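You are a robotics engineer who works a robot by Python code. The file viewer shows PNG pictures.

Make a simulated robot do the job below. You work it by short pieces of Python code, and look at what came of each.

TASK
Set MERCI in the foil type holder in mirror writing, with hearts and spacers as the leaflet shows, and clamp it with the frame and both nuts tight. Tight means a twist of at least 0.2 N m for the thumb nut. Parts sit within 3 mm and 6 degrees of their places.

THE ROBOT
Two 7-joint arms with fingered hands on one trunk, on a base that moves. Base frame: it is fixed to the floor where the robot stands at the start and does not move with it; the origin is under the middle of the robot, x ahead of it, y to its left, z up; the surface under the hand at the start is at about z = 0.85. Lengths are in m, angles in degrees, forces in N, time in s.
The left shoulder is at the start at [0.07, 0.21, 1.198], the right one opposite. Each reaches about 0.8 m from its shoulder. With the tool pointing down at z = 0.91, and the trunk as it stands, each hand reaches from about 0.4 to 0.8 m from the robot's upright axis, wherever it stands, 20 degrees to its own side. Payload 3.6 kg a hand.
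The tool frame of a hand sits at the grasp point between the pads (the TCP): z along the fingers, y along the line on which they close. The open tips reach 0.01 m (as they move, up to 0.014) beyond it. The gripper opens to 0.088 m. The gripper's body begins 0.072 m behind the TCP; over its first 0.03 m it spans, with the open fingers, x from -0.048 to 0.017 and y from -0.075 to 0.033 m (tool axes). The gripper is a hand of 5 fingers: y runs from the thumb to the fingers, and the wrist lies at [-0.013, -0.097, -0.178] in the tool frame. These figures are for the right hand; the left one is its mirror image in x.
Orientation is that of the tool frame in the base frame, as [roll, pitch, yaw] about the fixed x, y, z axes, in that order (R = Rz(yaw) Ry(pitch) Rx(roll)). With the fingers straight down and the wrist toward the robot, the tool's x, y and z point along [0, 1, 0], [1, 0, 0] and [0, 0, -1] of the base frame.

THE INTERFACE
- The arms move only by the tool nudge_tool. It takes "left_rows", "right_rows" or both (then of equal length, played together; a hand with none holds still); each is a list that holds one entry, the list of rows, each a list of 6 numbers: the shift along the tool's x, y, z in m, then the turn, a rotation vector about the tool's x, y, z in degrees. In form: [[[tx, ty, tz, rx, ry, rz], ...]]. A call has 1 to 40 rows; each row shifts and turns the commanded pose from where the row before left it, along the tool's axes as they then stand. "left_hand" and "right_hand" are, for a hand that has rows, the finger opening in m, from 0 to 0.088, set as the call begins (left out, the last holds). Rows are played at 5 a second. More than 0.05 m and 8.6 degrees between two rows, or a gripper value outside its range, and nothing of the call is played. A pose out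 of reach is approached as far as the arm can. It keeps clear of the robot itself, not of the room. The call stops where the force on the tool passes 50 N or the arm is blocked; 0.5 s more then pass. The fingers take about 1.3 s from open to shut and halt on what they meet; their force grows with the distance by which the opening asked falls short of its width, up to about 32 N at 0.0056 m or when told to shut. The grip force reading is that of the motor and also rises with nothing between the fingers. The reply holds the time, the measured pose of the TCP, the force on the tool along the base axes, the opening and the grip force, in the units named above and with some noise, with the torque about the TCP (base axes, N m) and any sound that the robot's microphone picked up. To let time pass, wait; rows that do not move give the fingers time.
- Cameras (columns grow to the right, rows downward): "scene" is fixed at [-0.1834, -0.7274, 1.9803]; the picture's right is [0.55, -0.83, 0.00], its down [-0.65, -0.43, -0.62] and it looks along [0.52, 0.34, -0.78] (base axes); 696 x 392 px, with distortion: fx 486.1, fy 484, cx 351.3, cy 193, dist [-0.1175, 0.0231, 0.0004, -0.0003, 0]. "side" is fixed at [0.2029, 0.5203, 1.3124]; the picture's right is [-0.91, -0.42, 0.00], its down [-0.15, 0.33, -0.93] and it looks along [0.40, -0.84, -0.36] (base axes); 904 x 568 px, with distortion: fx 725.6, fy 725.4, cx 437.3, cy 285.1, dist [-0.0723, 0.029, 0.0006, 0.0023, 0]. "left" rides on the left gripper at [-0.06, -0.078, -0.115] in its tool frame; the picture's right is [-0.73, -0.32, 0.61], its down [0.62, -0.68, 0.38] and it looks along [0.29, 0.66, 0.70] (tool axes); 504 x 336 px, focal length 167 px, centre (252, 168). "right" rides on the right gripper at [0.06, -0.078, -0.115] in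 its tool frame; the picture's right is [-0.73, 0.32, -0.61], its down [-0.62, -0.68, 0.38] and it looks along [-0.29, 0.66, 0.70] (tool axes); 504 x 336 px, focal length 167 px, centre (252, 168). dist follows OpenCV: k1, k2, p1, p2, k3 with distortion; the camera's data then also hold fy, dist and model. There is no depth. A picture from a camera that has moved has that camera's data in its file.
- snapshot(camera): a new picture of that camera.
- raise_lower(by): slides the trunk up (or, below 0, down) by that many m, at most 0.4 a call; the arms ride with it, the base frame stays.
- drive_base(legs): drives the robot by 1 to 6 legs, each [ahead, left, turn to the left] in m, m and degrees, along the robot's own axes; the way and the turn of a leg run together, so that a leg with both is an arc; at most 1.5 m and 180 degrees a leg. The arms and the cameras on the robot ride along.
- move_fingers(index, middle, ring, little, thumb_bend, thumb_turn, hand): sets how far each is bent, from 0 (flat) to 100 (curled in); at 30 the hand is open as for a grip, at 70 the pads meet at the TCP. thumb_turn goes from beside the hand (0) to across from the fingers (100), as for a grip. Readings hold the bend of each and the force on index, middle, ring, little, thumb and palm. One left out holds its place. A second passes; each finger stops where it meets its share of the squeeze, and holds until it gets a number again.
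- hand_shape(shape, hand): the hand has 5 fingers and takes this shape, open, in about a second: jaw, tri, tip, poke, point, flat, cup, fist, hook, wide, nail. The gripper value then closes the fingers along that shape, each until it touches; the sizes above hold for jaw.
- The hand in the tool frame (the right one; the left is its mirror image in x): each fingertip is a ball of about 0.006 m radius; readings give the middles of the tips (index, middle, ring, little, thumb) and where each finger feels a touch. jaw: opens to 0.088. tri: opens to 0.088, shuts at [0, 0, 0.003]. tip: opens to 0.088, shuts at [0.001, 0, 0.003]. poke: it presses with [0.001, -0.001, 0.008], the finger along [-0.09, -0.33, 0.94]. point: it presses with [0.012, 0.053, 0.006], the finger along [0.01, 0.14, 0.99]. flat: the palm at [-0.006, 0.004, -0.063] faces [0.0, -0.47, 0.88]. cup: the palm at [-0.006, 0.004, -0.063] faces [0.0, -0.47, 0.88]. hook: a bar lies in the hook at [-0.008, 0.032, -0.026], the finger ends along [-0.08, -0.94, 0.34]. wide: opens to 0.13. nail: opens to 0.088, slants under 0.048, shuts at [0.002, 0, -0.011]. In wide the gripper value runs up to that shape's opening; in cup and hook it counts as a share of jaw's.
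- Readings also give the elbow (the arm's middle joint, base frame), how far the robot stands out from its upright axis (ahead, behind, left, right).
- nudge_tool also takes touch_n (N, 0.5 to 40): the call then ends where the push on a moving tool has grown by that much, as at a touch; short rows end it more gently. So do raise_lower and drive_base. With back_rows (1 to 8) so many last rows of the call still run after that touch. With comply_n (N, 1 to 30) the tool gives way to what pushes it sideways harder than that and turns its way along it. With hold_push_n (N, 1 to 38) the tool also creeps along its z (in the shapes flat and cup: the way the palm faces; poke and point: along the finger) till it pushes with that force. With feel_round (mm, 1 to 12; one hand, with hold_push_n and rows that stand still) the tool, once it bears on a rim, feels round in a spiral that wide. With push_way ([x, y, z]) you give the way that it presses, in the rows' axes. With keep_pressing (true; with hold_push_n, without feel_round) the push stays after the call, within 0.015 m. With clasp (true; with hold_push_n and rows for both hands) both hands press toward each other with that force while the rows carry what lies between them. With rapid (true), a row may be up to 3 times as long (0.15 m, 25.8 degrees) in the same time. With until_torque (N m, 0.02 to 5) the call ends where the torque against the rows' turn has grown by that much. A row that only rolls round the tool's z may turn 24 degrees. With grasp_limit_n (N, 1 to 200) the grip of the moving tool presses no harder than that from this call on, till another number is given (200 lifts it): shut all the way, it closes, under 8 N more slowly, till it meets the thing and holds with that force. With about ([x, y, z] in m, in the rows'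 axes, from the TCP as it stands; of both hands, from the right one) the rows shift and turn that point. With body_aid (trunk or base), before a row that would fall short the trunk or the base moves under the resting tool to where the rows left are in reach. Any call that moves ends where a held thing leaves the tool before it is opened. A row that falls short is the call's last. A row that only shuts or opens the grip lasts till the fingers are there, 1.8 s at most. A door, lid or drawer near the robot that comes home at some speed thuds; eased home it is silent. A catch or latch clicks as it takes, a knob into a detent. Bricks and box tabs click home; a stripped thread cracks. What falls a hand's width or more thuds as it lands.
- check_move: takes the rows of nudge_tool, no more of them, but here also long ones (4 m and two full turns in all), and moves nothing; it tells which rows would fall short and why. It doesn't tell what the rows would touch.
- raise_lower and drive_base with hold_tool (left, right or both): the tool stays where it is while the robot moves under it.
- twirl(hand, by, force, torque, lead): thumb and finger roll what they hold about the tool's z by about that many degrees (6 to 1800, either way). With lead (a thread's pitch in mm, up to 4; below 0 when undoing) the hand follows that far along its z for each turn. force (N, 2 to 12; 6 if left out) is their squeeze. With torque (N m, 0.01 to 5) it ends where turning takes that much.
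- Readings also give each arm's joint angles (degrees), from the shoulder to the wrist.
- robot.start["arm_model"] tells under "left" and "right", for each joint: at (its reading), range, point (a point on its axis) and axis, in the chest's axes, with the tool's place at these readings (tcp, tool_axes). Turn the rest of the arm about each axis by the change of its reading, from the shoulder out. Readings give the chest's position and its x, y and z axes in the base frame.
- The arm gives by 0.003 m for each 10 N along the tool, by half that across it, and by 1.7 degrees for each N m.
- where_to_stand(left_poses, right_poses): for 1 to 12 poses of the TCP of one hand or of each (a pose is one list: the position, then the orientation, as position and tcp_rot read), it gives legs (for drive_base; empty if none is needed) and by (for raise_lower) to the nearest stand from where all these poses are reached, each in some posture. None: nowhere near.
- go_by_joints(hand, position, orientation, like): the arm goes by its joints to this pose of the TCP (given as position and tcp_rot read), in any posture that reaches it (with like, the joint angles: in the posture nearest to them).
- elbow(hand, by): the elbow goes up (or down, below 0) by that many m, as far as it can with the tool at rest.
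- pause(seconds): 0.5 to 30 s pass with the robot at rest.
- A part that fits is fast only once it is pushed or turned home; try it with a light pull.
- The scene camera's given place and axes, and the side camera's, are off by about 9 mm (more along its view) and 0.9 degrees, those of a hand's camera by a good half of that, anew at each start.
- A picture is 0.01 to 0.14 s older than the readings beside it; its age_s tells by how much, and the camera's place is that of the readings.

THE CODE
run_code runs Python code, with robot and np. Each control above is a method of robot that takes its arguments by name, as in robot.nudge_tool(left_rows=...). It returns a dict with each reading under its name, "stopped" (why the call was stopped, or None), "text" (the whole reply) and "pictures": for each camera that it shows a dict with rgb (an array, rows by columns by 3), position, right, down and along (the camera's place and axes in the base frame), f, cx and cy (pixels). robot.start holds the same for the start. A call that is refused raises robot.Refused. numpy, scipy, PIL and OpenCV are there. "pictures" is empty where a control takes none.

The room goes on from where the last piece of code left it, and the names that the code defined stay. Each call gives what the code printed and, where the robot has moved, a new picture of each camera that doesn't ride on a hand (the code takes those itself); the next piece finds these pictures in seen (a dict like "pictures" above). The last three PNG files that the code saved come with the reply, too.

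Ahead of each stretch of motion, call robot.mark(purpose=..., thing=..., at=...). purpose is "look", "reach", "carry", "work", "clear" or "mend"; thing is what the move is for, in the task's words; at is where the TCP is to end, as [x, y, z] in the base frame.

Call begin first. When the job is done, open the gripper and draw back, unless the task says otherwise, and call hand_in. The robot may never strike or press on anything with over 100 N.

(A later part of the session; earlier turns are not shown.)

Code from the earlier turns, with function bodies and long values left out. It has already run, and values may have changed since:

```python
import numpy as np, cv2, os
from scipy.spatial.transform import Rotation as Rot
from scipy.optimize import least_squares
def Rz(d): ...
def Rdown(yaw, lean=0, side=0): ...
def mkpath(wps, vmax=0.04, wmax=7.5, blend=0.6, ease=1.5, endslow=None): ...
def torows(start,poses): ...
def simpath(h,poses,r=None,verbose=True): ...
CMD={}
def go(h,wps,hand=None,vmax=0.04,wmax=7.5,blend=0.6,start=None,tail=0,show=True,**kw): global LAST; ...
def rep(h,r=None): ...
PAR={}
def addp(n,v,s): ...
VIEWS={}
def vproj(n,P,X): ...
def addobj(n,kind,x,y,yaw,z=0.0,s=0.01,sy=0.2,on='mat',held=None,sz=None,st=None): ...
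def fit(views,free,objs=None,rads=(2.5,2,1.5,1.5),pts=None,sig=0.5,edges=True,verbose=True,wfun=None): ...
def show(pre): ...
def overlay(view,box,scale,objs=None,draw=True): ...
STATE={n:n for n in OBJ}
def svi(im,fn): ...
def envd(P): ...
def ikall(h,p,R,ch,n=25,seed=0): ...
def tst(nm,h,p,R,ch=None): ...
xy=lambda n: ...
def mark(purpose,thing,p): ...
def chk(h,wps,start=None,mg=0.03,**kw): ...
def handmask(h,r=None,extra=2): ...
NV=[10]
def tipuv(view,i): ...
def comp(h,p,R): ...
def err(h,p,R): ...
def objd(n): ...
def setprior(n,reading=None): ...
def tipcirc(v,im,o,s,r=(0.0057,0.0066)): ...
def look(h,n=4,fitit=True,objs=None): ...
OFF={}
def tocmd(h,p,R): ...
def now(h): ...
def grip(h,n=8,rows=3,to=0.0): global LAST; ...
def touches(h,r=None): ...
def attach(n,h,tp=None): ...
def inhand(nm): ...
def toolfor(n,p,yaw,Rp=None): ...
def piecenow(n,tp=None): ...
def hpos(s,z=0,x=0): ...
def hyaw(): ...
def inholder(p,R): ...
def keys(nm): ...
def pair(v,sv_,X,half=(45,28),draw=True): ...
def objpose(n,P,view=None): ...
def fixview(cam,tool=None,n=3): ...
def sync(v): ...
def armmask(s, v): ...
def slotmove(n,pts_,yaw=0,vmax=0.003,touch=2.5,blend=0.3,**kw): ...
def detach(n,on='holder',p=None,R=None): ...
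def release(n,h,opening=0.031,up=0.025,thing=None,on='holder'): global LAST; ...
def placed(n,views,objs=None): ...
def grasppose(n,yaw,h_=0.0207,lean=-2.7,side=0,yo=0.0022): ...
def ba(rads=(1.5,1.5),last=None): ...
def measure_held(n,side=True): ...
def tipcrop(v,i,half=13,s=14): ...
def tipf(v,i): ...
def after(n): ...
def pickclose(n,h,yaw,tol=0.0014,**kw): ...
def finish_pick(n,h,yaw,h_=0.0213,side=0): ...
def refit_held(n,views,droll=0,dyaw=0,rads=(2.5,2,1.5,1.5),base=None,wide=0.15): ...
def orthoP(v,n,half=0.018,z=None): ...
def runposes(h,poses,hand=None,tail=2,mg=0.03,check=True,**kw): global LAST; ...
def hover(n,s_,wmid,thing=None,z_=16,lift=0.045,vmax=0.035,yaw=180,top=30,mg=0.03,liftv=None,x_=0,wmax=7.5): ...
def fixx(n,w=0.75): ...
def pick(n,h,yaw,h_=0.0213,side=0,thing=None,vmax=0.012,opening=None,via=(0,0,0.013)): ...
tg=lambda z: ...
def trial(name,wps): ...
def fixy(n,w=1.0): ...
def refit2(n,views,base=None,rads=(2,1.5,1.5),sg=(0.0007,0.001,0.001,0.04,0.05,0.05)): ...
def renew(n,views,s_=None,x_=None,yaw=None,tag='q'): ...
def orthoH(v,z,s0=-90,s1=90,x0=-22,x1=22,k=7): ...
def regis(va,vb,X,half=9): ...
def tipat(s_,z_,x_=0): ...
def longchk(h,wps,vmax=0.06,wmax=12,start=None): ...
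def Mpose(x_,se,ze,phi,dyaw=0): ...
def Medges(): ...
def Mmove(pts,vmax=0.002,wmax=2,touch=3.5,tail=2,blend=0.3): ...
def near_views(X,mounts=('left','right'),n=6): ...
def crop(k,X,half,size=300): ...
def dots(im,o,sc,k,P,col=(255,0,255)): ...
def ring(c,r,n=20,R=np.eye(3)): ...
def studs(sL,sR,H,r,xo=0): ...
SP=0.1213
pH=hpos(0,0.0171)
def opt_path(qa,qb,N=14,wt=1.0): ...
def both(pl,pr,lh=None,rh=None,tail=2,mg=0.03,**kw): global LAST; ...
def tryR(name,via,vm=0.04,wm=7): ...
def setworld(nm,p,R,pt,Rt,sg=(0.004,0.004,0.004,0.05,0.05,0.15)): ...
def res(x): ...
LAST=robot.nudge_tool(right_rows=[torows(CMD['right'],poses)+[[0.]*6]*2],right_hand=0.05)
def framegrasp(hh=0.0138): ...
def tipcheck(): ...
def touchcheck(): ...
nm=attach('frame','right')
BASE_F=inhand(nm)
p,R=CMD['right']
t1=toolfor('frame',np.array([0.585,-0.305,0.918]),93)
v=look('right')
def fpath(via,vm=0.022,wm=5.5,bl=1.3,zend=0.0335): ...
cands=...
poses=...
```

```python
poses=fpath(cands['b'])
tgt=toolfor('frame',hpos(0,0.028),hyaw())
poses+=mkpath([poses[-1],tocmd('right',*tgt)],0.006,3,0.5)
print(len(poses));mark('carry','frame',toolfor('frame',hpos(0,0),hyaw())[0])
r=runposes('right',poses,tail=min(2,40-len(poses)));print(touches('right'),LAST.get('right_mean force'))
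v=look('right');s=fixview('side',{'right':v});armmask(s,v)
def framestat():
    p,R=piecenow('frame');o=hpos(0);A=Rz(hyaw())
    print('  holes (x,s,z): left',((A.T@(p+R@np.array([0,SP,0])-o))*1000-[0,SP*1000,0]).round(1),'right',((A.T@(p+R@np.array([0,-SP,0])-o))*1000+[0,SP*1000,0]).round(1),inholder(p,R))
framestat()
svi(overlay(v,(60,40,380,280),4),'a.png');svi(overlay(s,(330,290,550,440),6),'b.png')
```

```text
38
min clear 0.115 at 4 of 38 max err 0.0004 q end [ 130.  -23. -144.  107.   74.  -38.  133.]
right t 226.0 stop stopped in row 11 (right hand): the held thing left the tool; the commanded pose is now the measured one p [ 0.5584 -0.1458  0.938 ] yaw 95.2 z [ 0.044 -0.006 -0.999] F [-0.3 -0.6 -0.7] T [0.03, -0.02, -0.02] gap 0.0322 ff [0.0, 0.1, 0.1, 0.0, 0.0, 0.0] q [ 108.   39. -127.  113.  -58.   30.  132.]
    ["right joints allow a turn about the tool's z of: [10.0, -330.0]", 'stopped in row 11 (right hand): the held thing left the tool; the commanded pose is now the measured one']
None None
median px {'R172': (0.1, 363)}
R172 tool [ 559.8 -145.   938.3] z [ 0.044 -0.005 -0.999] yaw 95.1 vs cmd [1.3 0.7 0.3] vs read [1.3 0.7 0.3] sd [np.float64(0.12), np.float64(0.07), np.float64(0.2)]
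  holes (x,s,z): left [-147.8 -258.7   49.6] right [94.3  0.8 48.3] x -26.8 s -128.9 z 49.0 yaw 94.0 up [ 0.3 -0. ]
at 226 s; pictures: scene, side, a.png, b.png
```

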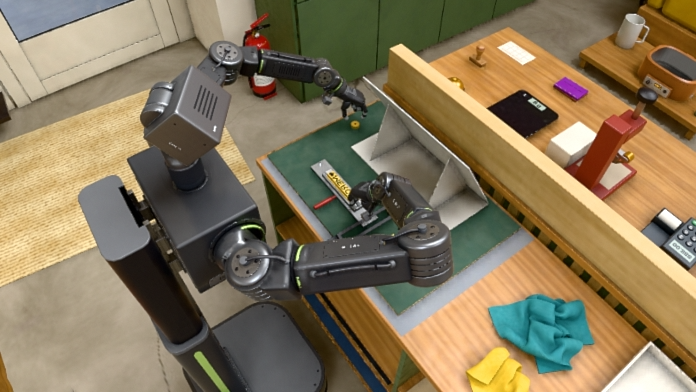

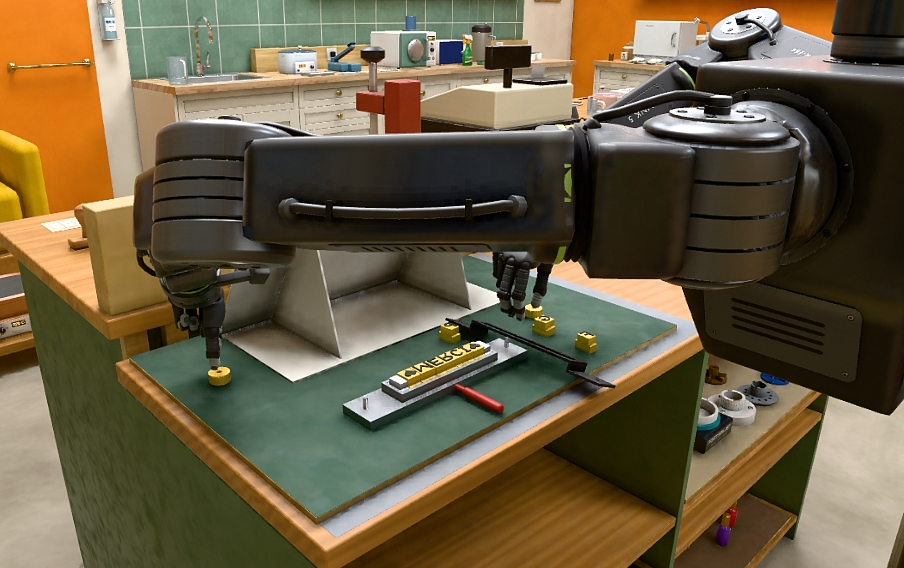

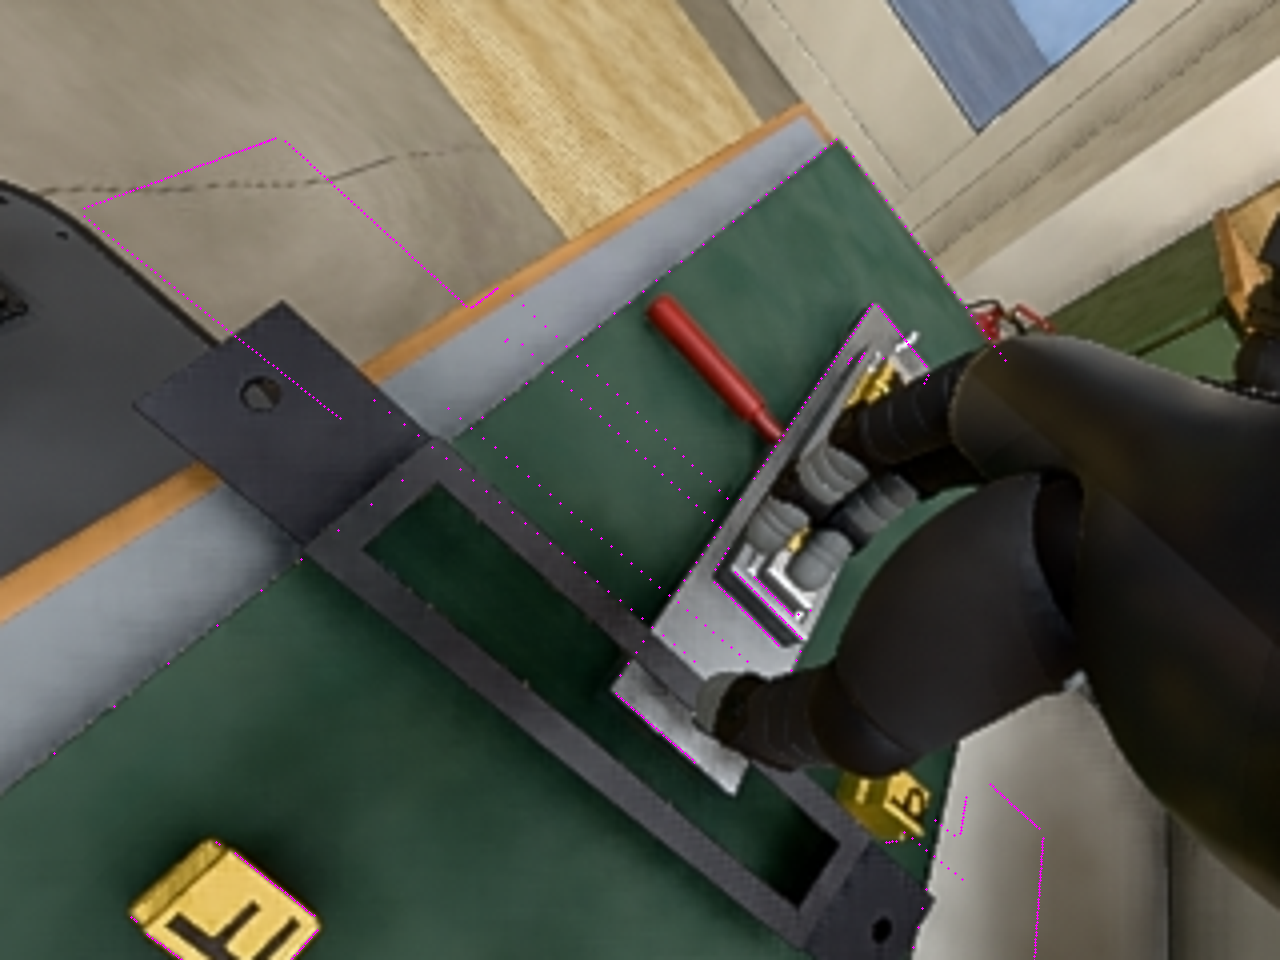

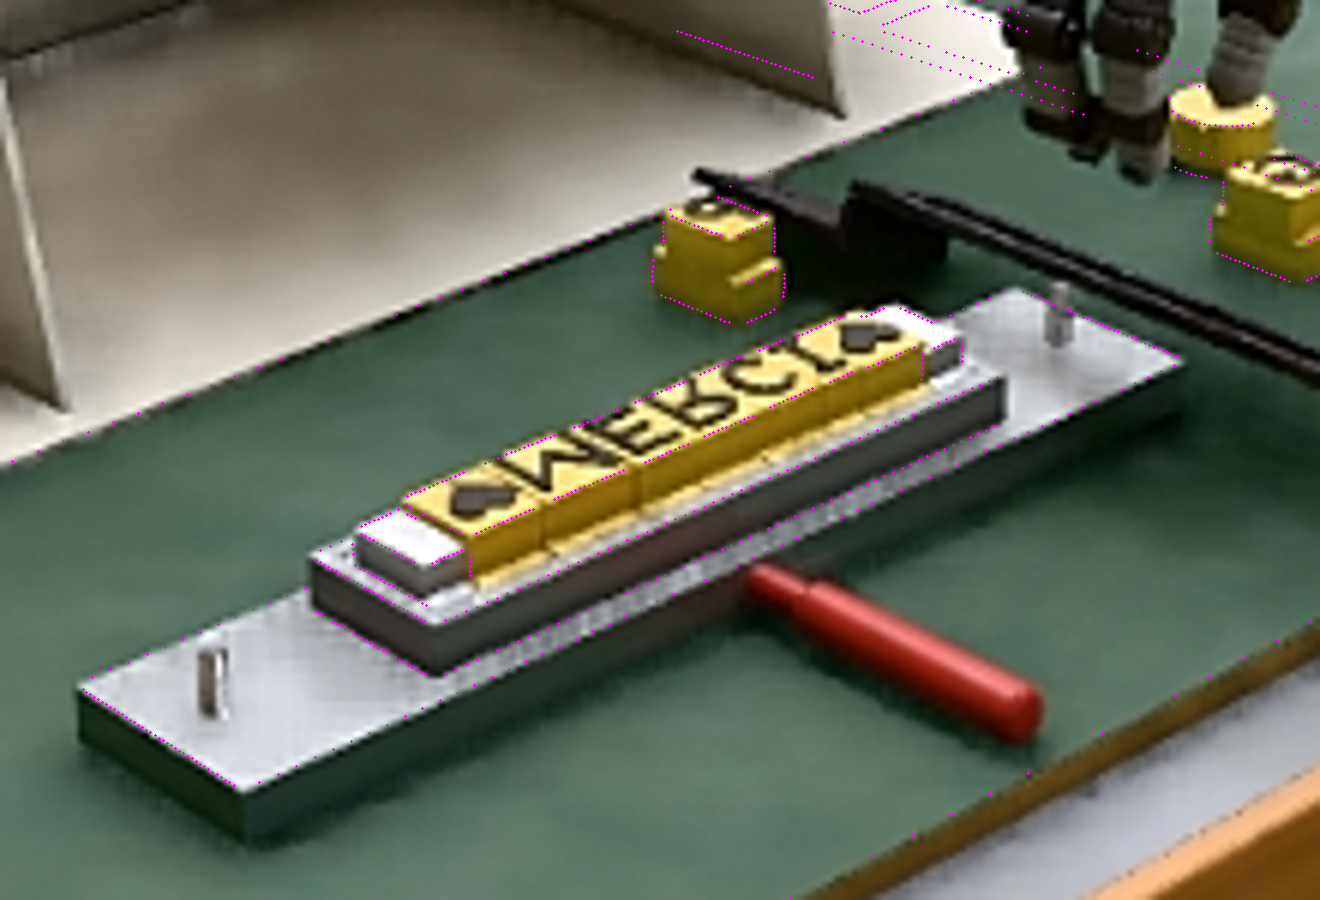

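```python
W,L,t,Lb,T,Wi,Li=[PAR['f.'+k] for k in ('W','L','t','Lb','T','Wi','Li')]
obs=[((W/2,L/2,t),(283,301)),((-W/2,L/2,t),(132,405)),((0,SP,t),(260,394)),((-W/2,Lb/2,T),(305,549)),((W/2,Lb/2,T),(431,437)),((Wi/2,Li/2,T),(438,481)),((-Wi/2,Li/2,T),(363,548)),((0,-SP,t),(882,929)),((Wi/2,-Li/2,T),(839,845)),((-Wi/2,-Li/2,T),(798,908)),((W/2,-L/2,t),(932,899))]
P3=np.array([o[0] for o in obs]);U=np.array([o[1] for o in obs])/4+[60,40]
def res(x):
    R=Rz(x[3])@Rot.from_rotvec([x[4],x[5],0]).as_matrix();return (vproj(v,PAR,x[:3]+P3@R.T)-U).ravel()
o=least_squares(res,[0.56,-0.155,0.87,97,0,-0.4],x_scale=[.001]*3+[1,.01,.01]);print(o.x,np.abs(o.fun).max())
nmF=f'frame_d{NV[0]}';addobj(nmF,'frame',o.x[0],o.x[1],o.x[3],z=o.x[2]-PAR['z0'],s=0.005,sy=0.05,on='mat',sz=0.005,st=0.1);STATE['frame']=nmF
addp(nmF+'.rx',o.x[4],0.05);addp(nmF+'.ry',o.x[5],0.1)
for k in (v,s): VIEWS[k]['state']['frame']=nmF
fit([v,s],keys(nmF),objs=[nmF],rads=(3,2,1.5,1.5));show(nmF)
pf,Rf=objpose(nmF,PAR);print(pf,Rf.round(3))
for c in [(a*W/2,b*L/2,0) for a in (-1,1) for b in (-1,1)]+[(a*W/2,b*Lb/2,0) for a in (-1,1) for b in (-1,1)]+[(a*W/2,0,0.0141) for a in(-1,1)]:
    X=pf+Rf@np.array(c);print(np.round(np.array(c)*1000),(X[:2]*1000).round(1),'h',round((X[2]-PAR['z0'])*1000,1))
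for nm_,X,hf in [('P',np.r_[xy('P'),0.866]+[-0.008,0.012,0],5),('G',np.r_[xy('G'),0.872],7),('F',np.r_[xy('F'),0.872],7),('studL',hpos(SP,0.007),8),('M',hpos(0.033,0.0214),6),('heart2',hpos(-0.056,0.0214),6)]:
    print(nm_,'shift mm',regis('S165',s,X,hf))
svi(overlay(v,(60,90,380,330),4),'a.png');svi(overlay(s,(420,290,640,410),6),'b.png')
```

```text
[ 5.65941540e-01 -1.52621506e-01  8.68380150e-01  8.96531698e+01
  3.67016869e-03 -4.04017651e-01] 1.176641589338658
median px {'R172': (0.23, 157), 'S173': (0.13, 69)}
{'frame_d173.x': (566.3, 0.62), 'frame_d173.y': (-152.6, 0.29), 'frame_d173.a': (89.55, 0.15), 'frame_d173.z': (8.0, 0.22), 'frame_d173.rx': (-0.03, 0.11), 'frame_d173.ry': (-23.6, 0.86)}
[ 0.56630841 -0.15261635  0.8681848 ] [[ 0.007 -1.    -0.004]
 [ 0.916  0.008 -0.4  ]
 [ 0.4   -0.     0.916]]
[ -19. -135.    0.] [ 701.5 -171.5] h 0.3
[-19. 135.   0.] [ 430.9 -169.4] h 0.2
[  19. -135.    0.] [ 701.8 -135.9] h 15.9
[ 19. 135.   0.] [ 431.1 -133.7] h 15.8
[-19. -88.   0.] [ 653.7 -171.1] h 0.3
[-19.  88.   0.] [ 478.6 -169.7] h 0.2
[ 19. -88.   0.] [ 654.  -135.5] h 15.9
[19. 88.  0.] [ 478.9 -134.1] h 15.8
[-19.   0.  14.] [ 566.1 -176.1] h 13.2
[19.  0. 14.] [ 566.4 -140.4] h 28.7
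P shift mm [-0.38  0.36]
G shift mm [ 0.06 -0.07]
F shift mm [-0.01 -0.09]
studL shift mm [ 0.03 -0.02]
M shift mm [ 0.01 -0.  ]
heart2 shift mm [-0.02  0.02]
at 226 s; pictures: a.png, b.png
```

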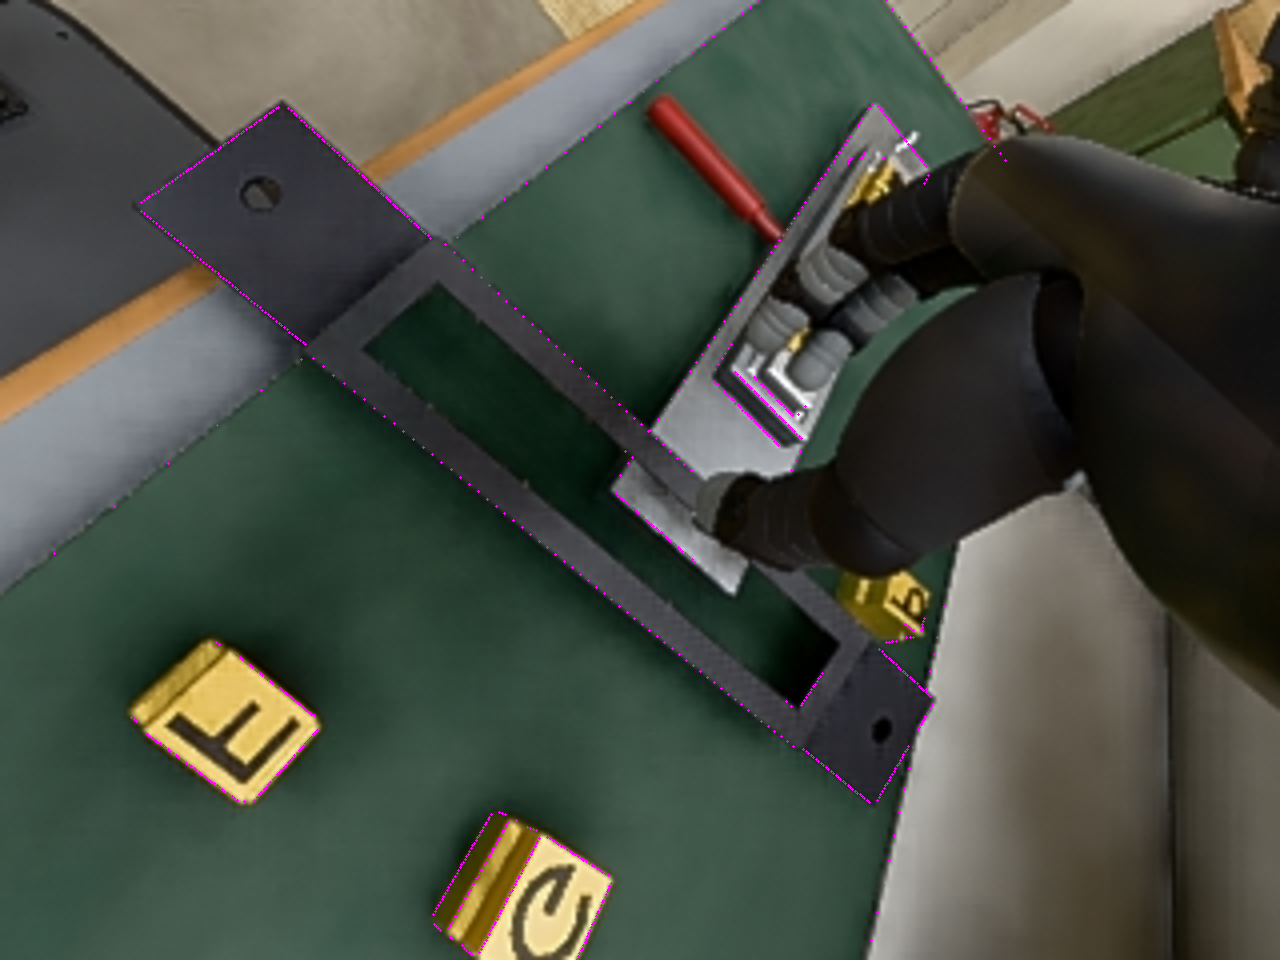

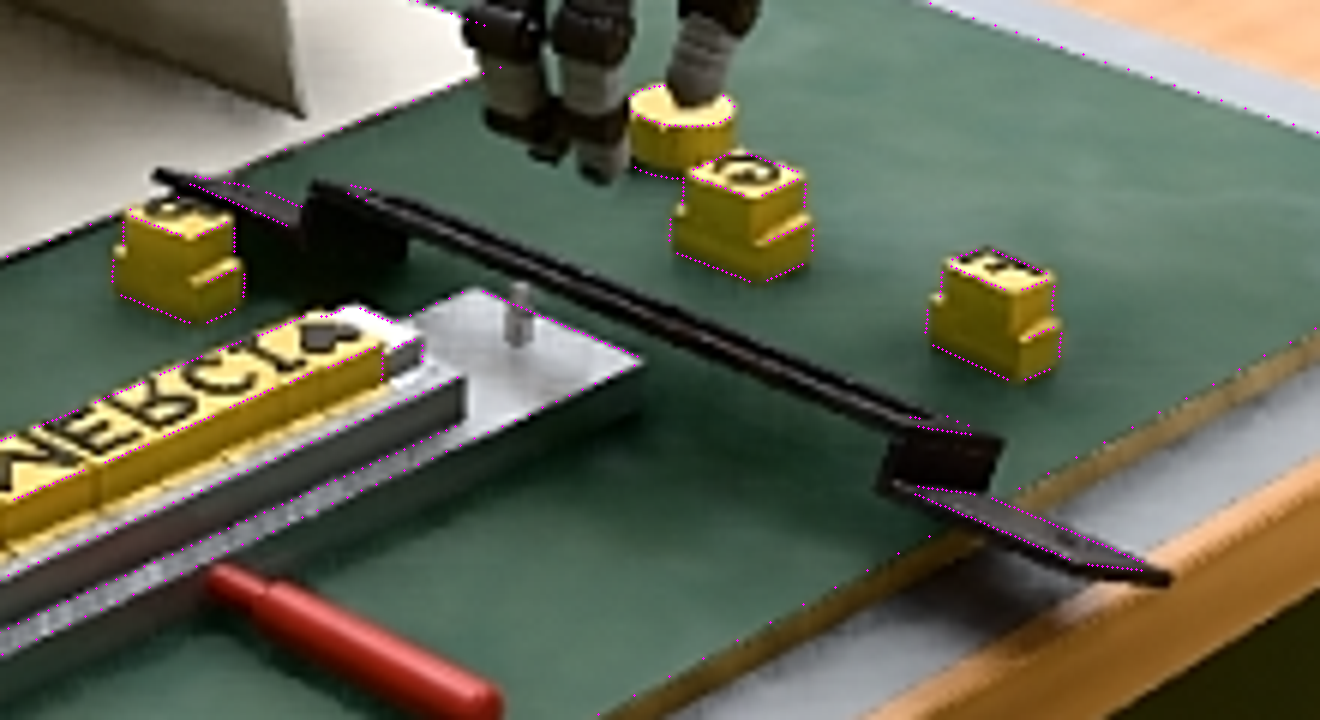

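```python
addp(nmF+'.ry',np.radians(-23.2),0.008);fit([v,s],keys(nmF),objs=[nmF],rads=(1.5,1.5));show(nmF)
def framegrasp(hh=0.0139):
    pf,Rf=objpose(STATE['frame'],PAR);R=Rf@Rdown(0,-0.8,0)
    return pf+Rf@[0,0,hh]-R@np.array([0.0,0.0,0.0026]),R
gp,gR=framegrasp();print(gp,gR[:,2])
pre=(gp-0.024*gR[:,2],gR);upz=(gp+[0,0.003,0.022],gR)
hi=0.934
def tryR(name,via,fin):
    print(name)
    qs=longchk('right',[pre,(gp,gR),upz]+via+[(pH+[0,0,0.035],Rdown(fin)),(pH,Rdown(fin))],0.04,7);print('   ',np.abs(np.diff(qs,axis=0)).max(0).round(0),qs[3].round(0),qs[6].round(0))
    return qs
q_=tryR('to 180',[(np.array([0.568,-0.12,hi]),Rdown(95)),(np.array([0.56,-0.06,hi]),Rdown(135))],180)
q_=tryR('to 0',[(np.array([0.56,-0.12,hi]),Rdown(92)),(np.array([0.54,-0.02,hi]),Rdown(95))],0)
```

```text
median px {'R172': (0.2, 152), 'S173': (0.11, 66)}
{'frame_d173.x': (566.2, 0.57), 'frame_d173.y': (-152.7, 0.19), 'frame_d173.a': (89.54, 0.15), 'frame_d173.z': (8.1, 0.19), 'frame_d173.rx': (-0.03, 0.11), 'frame_d173.ry': (-23.26, 0.41)}
[ 0.56614763 -0.15927049  0.88338961] [ 0.00380506  0.40761659 -0.91314524]
to 180
min clear 0.021 at 19 of 22 max err 0.0086 q end [  99.  -18. -147.   52.  -11.   81.   37.]
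    22 right hand would fall short: row 21 (row 21: joint 3, 6 at its end (1 is at the shoulder); short by 0.009 m and 7.0 degrees; no clear posture reaches the last pose from here; it does with the base 0.1 m ahead and 0.0 to the left; it does with the tool turned by [-5.0, -14.0, 0.0] degrees about the base axes; with body_aid the robot looks for a place from which the rows are in reach)
    [ 9. 12. 22.  6. 23.  6. 18.] [  74.   54. -103.  103.  -34.   33.   92.] [  95.   44. -119.  108.  -48.   29.  117.]
to 0
min clear 0.108 at 25 of 26 max err 0.0529 q end [ 123.  -23. -147.  106.   64.  -39.  143.]
    26 every row is in reach
    [10.  7.  8.  7. 53. 22. 40.] [  74.   54. -103.  103.  -34.   33.   92.] [  97.   44. -121.  110.  -50.   27.  120.]
at 226 s; pictures: scene, side
```

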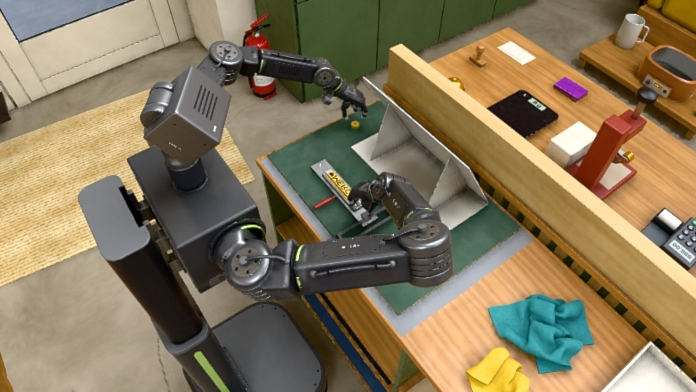

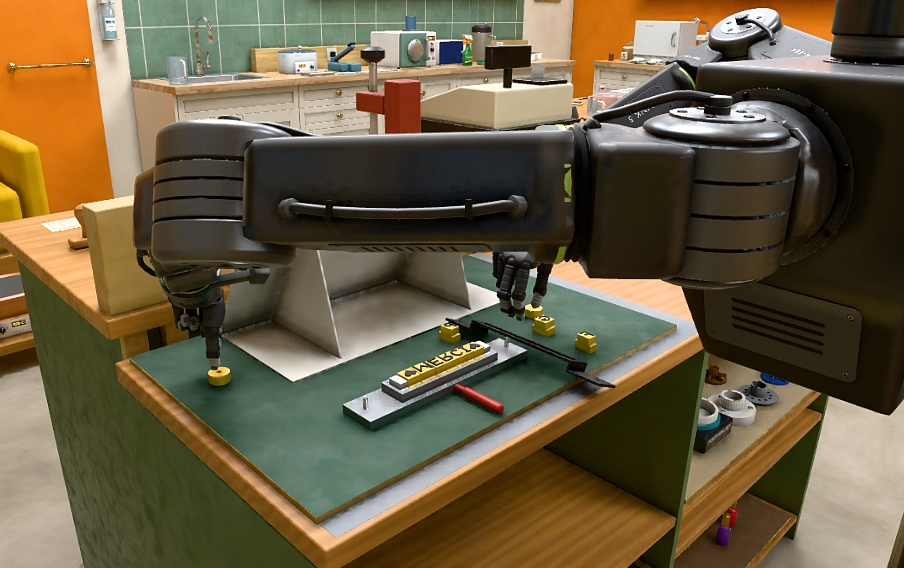

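```python
def framegraspL(hh=0.0139,ln=-0.8,zt=0.0026):
    pf,Rf=objpose(STATE['frame'],PAR);R=Rf@Rdown(180,ln,0)
    return pf+Rf@[0,0,hh]-R@np.array([0.0,0.0,zt]),R
gp,gR=framegraspL();print(gp,gR.round(2))
pre=(gp-0.026*gR[:,2],gR)
wL=[(np.array([0.72,0.16,0.935]),Rdown(-35)),(np.array([0.60,0.0,0.94]),Rdown(-65,8)),(np.array([0.568,-0.15,0.93]),Rdown(-88,20)),pre]
poses=mkpath([CMD['left']]+wL,0.035,7,0.7);qs,cl,er=simpath('left',poses);print(len(poses));print(qs[::2].round(0))
rest=mkpath([pre,(gp,gR),(gp+[0,-0.002,0.02],gR),(np.array([0.568,-0.135,0.932]),Rdown(-85)),(pH+[0,0,0.04],Rdown(0)),(pH,Rdown(0))],0.03,7,0.3)
qs,cl,er=simpath('left',poses+rest);print(qs[len(poses)::2].round(0))
pn,_=objpose('nutR',PAR);wR=(np.array([0.655,-0.315,0.925]),Rdown(95))
pr=mkpath([CMD['right'],wR],0.03,7,0.7)
allp=poses+rest;allp=allp[1::2]+[allp[-1]];pr2=pr[1::2]+[pr[-1]]*(len(allp)-len(pr[1::2]))
print(robot.check_move(left_rows=[torows(CMD['left'],allp)],right_rows=[torows(CMD['right'],pr2)])['text'].split('\n')[0]);simpath('right',pr);
```

```text
[ 0.56614816 -0.15920379  0.88341828] [[ 1.   -0.01  0.  ]
 [-0.01 -0.92  0.38]
 [ 0.   -0.38 -0.92]]
min clear 0.038 at 0 of 15 max err 0.0003 q end [  96.    2. -114.   87.  101.  -52.  -10.]
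15
[[  92.   47. -115.   74.  104.  -31.   -9.]
 [  99.   52. -119.   91.   96.  -32.   -0.]
 [ 102.   50. -121.  100.   92.  -34.    2.]
 [ 103.   46. -121.  107.   91.  -36.    3.]
 [ 103.   37. -119.  110.   91.  -39.    4.]
 [ 102.   24. -117.  104.   95.  -44.    0.]
 [  99.    9. -114.   94.  100.  -50.   -7.]
 [  96.    2. -114.   87.  101.  -52.  -10.]]
min clear 0.038 at 0 of 35 max err 0.0004 q end [  85.   32. -111.  122.   35.  -78.  103.]
[[  95.    3. -116.   87.  100.  -51.  -10.]
 [  96.   10. -114.   94.   99.  -46.   -9.]
 [  95.   21. -112.  103.   95.  -35.   -8.]
 [  99.   25. -116.  109.   81.  -30.   15.]
 [  98.   28. -116.  114.   62.  -35.   41.]
 [  95.   32. -113.  119.   51.  -45.   58.]
 [  93.   33. -111.  122.   45.  -55.   72.]
 [  91.   34. -110.  124.   42.  -65.   84.]
 [  90.   34. -109.  125.   41.  -75.   95.]
 [  87.   33. -110.  123.   38.  -79.  102.]]
every row is in reach
min clear 0.07 at 5 of 9 max err 0.0002 q end [  95.   50. -117.   80.  -42.   60.   94.]
at 226 s; pictures: scene, side
```

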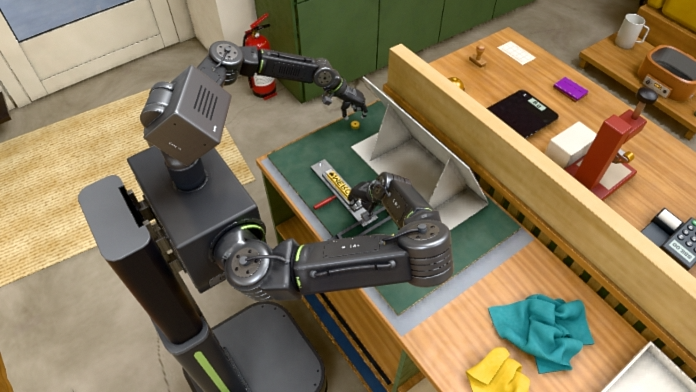

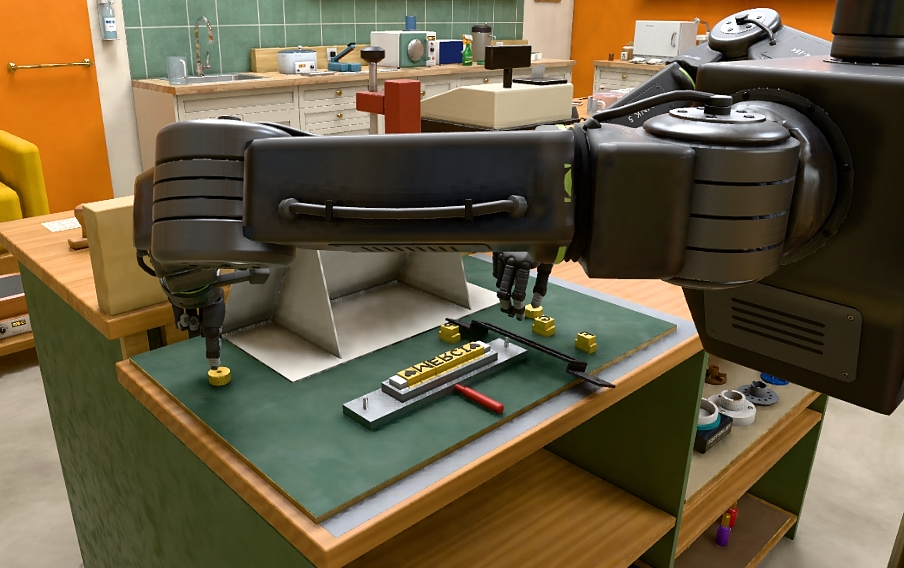

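```python
mark('mend','frame',gp)
LAST=robot.hand_shape(shape='tri',hand='left');rep('left')
r=both(poses,pr,lh=0.045)
v=look('left');vr=look('right');s=fixview('side',{'left':v,'right':vr});armmask(s,v)
fit([v,vr,'R172','S173'],keys(nmF),objs=[nmF],rads=(2,1.5,1.5));show(nmF)
print(np.array(LAST['left_fingertips']))
svi(overlay(v,(130,40,450,280),4),'a.png');svi(overlay(vr,(100,0,420,240),4),'b.png')
```

```text
left t 226.9 stop None p [0.7797 0.1902 0.9036] yaw -29.9 z [-0.003 -0.005 -1.   ] F [-1.7  0.1 -0.1] T [-0.02, -0.03, 0.03] gap 0.0839 ff [0.0, 0.0, 0.1, 0.1, 0.0, 0.1] q [  90.   45. -113.   70.  107.  -32.  -13.]
min clear 0.038 at 0 of 17 max err 0.0003 q end [  96.    2. -114.   86.  101.  -52.  -10.]
min clear 0.07 at 5 of 17 max err 0.0002 q end [  95.   50. -117.   79.  -42.   60.   94.]
left t 230.7 stop None p [ 0.5666 -0.167   0.9109] yaw -90.7 z [ 0.001  0.381 -0.925] F [ 0.7 -0.1  0.1] T [0.02, 0.02, -0.02] gap 0.0448 ff [0.0, 0.0, 0.1, 0.0, 0.1, 0.0] q [  96.    4. -113.   88.  100.  -53.  -10.]
    ["left joints allow a turn about the tool's z of: [50.0, -90.0]", "right joints allow a turn about the tool's z of: [50.0, -30.0]"]
right t 230.7 stop None p [ 0.6562 -0.3162  0.9232] yaw 94.7 z [ 0.007  0.001 -1.   ] F [ 0.  -0.3  0.3] T [-0.01, -0.01, 0.0] gap 0.0324 ff [0.0, 0.0, 0.0, 0.0, 0.0, 0.0] q [  95.   50. -116.   80.  -43.   59.   94.]
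    ["left joints allow a turn about the tool's z of: [50.0, -90.0]", "right joints allow a turn about the tool's z of: [50.0, -30.0]"]
median px {'L174': (0.19, 516)}
L174 tool [ 565.9 -167.   911.6] z [-0.001  0.379 -0.925] yaw -90.6 vs cmd [-0.1  2.2  4.2] vs read [-0.6 -0.   0.7] sd [np.float64(0.11), np.float64(0.08), np.float64(0.14)]
median px {'R175': (0.22, 466)}
R175 tool [ 656.4 -316.6  923.7] z [ 0.007  0.001 -1.   ] yaw 94.8 vs cmd [ 1.4 -1.6 -1.3] vs read [ 0.2 -0.4  0.5] sd [np.float64(0.15), np.float64(0.09), np.float64(0.16)]
median px {'L174': (0.25, 96), 'R175': (0.12, 83), 'R172': (0.3, 154), 'S173': (0.11, 66)}
{'frame_d173.x': (566.1, 0.34), 'frame_d173.y': (-152.6, 0.16), 'frame_d173.a': (89.54, 0.12), 'frame_d173.z': (8.2, 0.14), 'frame_d173.rx': (-0.05, 0.09), 'frame_d173.ry': (-23.23, 0.37)}
[[-0.0066  0.028   0.0023]
 [ 0.0075  0.0282  0.0024]
 [ 0.0204 -0.006  -0.0464]
 [ 0.0294 -0.0077 -0.0513]
 [ 0.0003 -0.029   0.0033]]
at 231 s; pictures: scene, side, a.png, b.png
```

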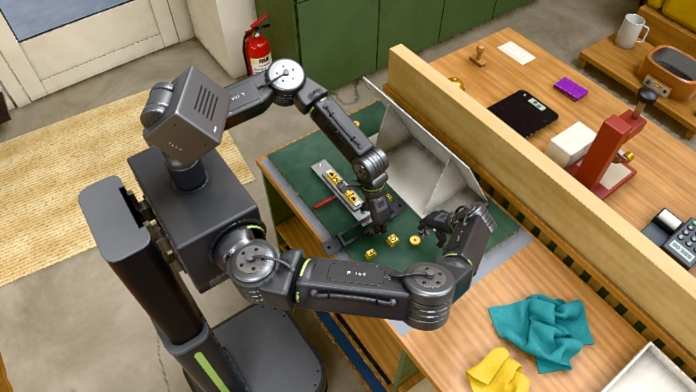

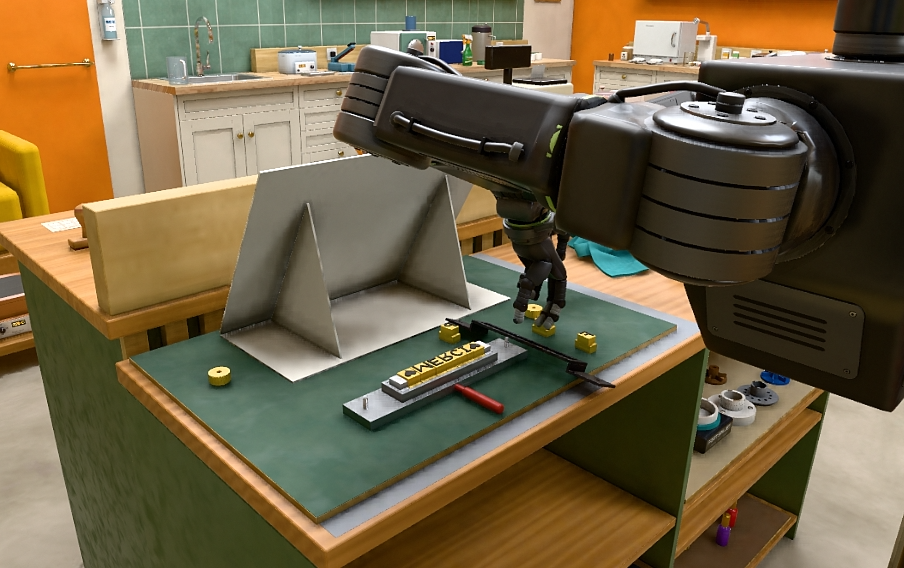

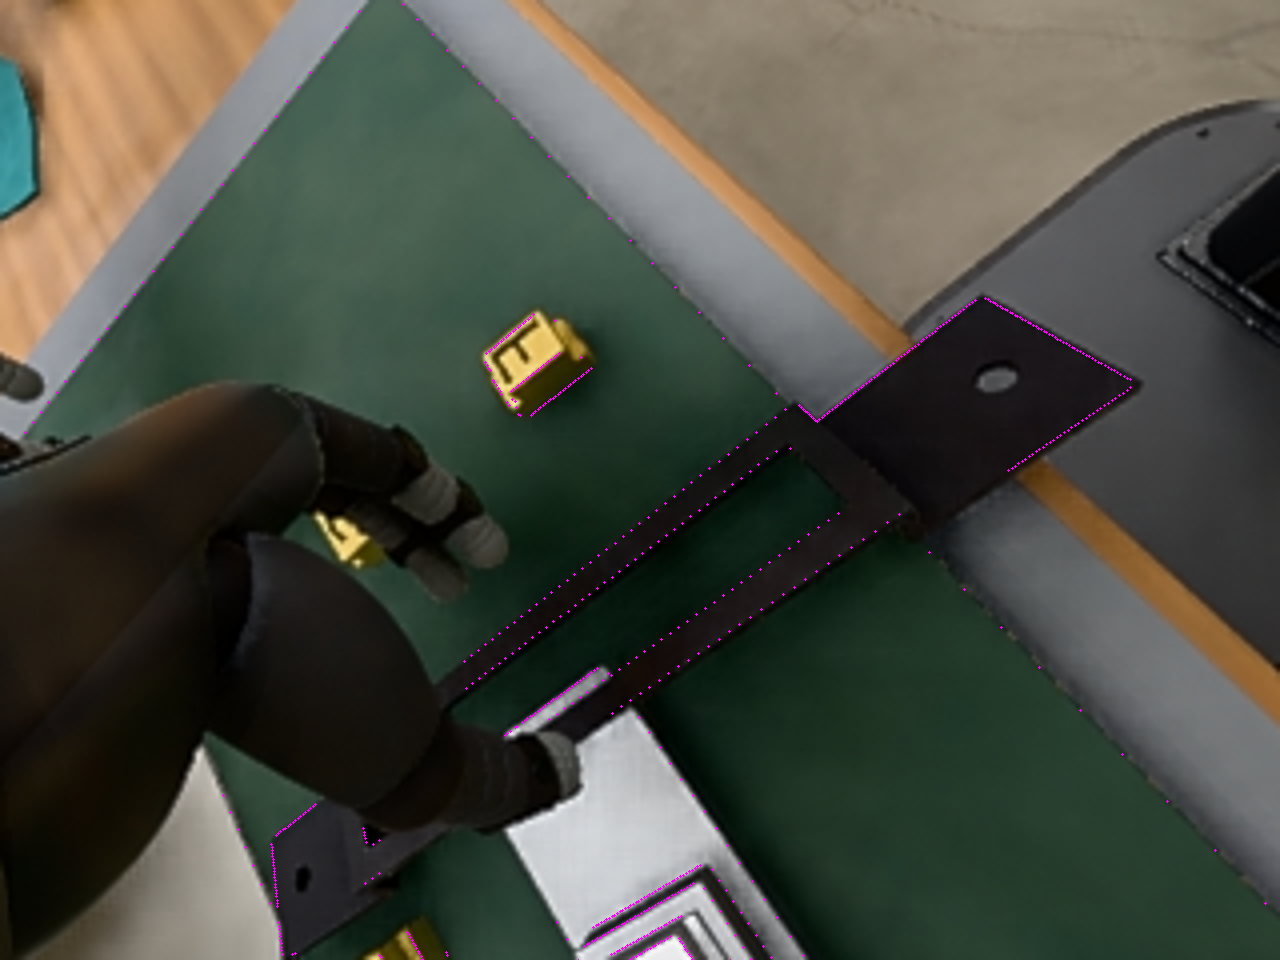

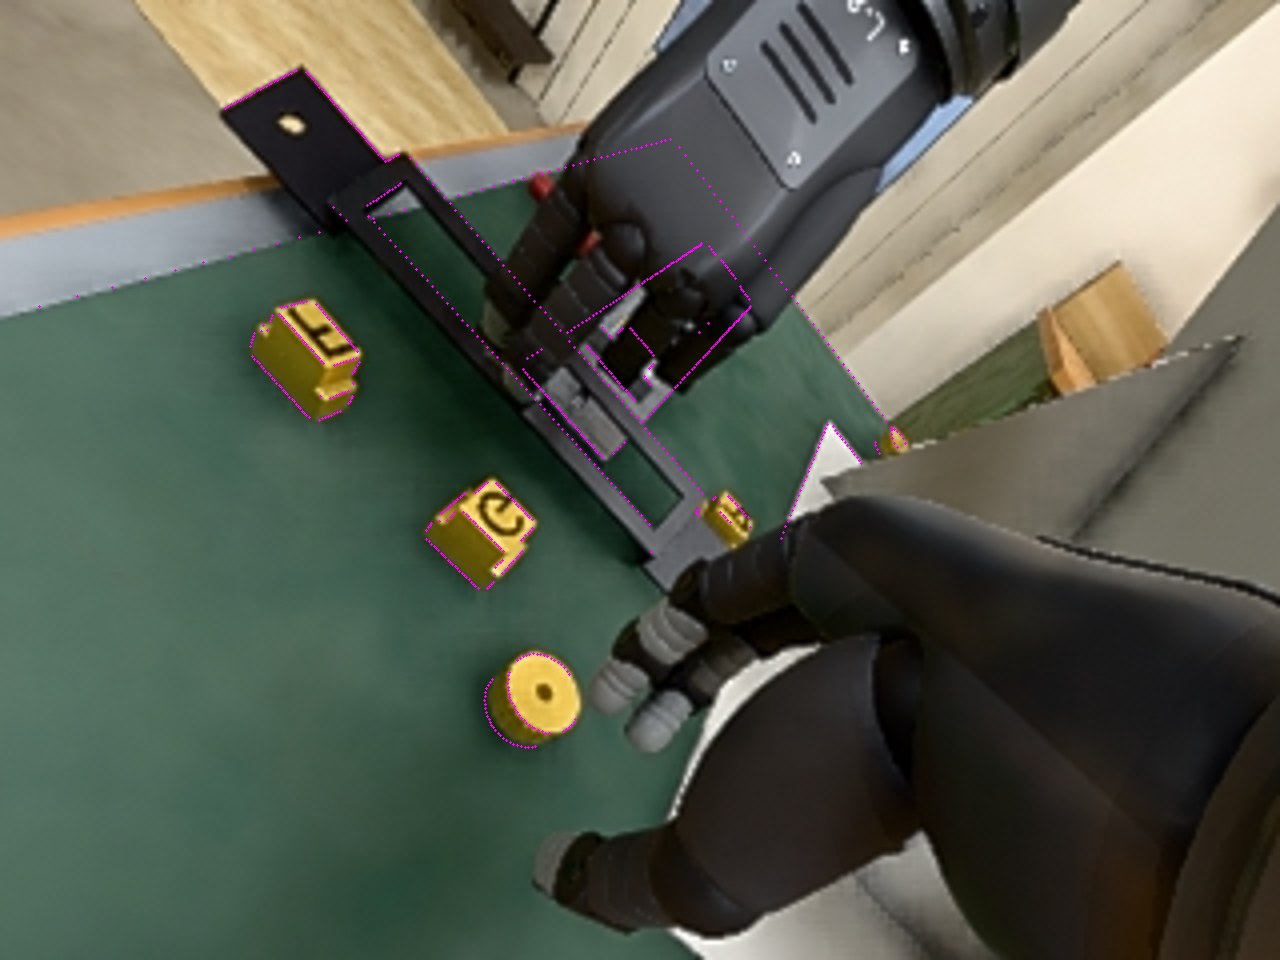

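```python
gp,gR=framegraspL(zt=0.0027)
pt,Rt,(pc,Rc)=OFF['left'];OFF['left']=(pc+(pt-pc)*0.7,Rt,(pc,Rc))
t_=tocmd('left',gp-0.0005*gR[:,2],gR)
r=go('left',[(t_[0]-0.010*gR[:,2],t_[1]),t_],vmax=0.005,wmax=2,blend=0.5,tail=2,touch_n=3)
def tipcheckL():
    v=look('left',n=6);pt,Rt=now('left');pf,Rf=objpose(STATE['frame'],PAR)
    for i in (0,1,4): print('tip in frame',(Rf.T@(pt+Rt@np.array(LAST['left_fingertips'][i])-pf)*1000).round(1),LAST['left_fingertips'][i])
    print('tcp err (frame axes)',(Rf.T@(pt-framegraspL(zt=0.0027)[0])*1000).round(2),'lean',np.degrees(np.arcsin((Rf.T@Rt)[2,1])).round(2),'side',np.degrees(np.arcsin((Rf.T@Rt)[2,0])).round(2));return v
v=tipcheckL();s=fixview('side',{'left':v});armmask(s,v)
svi(overlay(v,(130,40,450,280),4),'a.png');svi(overlay(s,(480,300,600,390),10),'b.png')
```

```text
left t 232.6 stop None p [ 0.5654 -0.1615  0.8834] yaw -90.6 z [ 0.002  0.379 -0.925] F [ 0.4  0.1 -0.1] T [0.01, 0.02, 0.02] gap 0.0448 ff [0.1, 0.0, 0.0, 0.1, 0.0, 0.0] q [  95.    3. -116.   88.   99.  -50.  -10.]
    ["left joints allow a turn about the tool's z of: [50.0, -90.0]"]
median px {'L177': (0.24, 511)}
L177 tool [ 565.6 -160.9  884. ] z [ 0.001  0.378 -0.926] yaw -90.5 vs cmd [-0.5 -0.1  2.9] vs read [0.2 0.5 0.6] sd [np.float64(0.11), np.float64(0.06), np.float64(0.12)]
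tip in frame [-29.5   7.   15.9] [-0.0066, 0.028, 0.0023]
tip in frame [-29.8  -7.1  15.8] [0.0075, 0.0282, 0.0024]
tip in frame [27.4  0.  13.9] [0.0003, -0.029, 0.0033]
tcp err (frame axes) [-1.55  0.37  1.1 ] lean 1.01 side -0.15
at 233 s; pictures: scene, side, a.png, b.png
```

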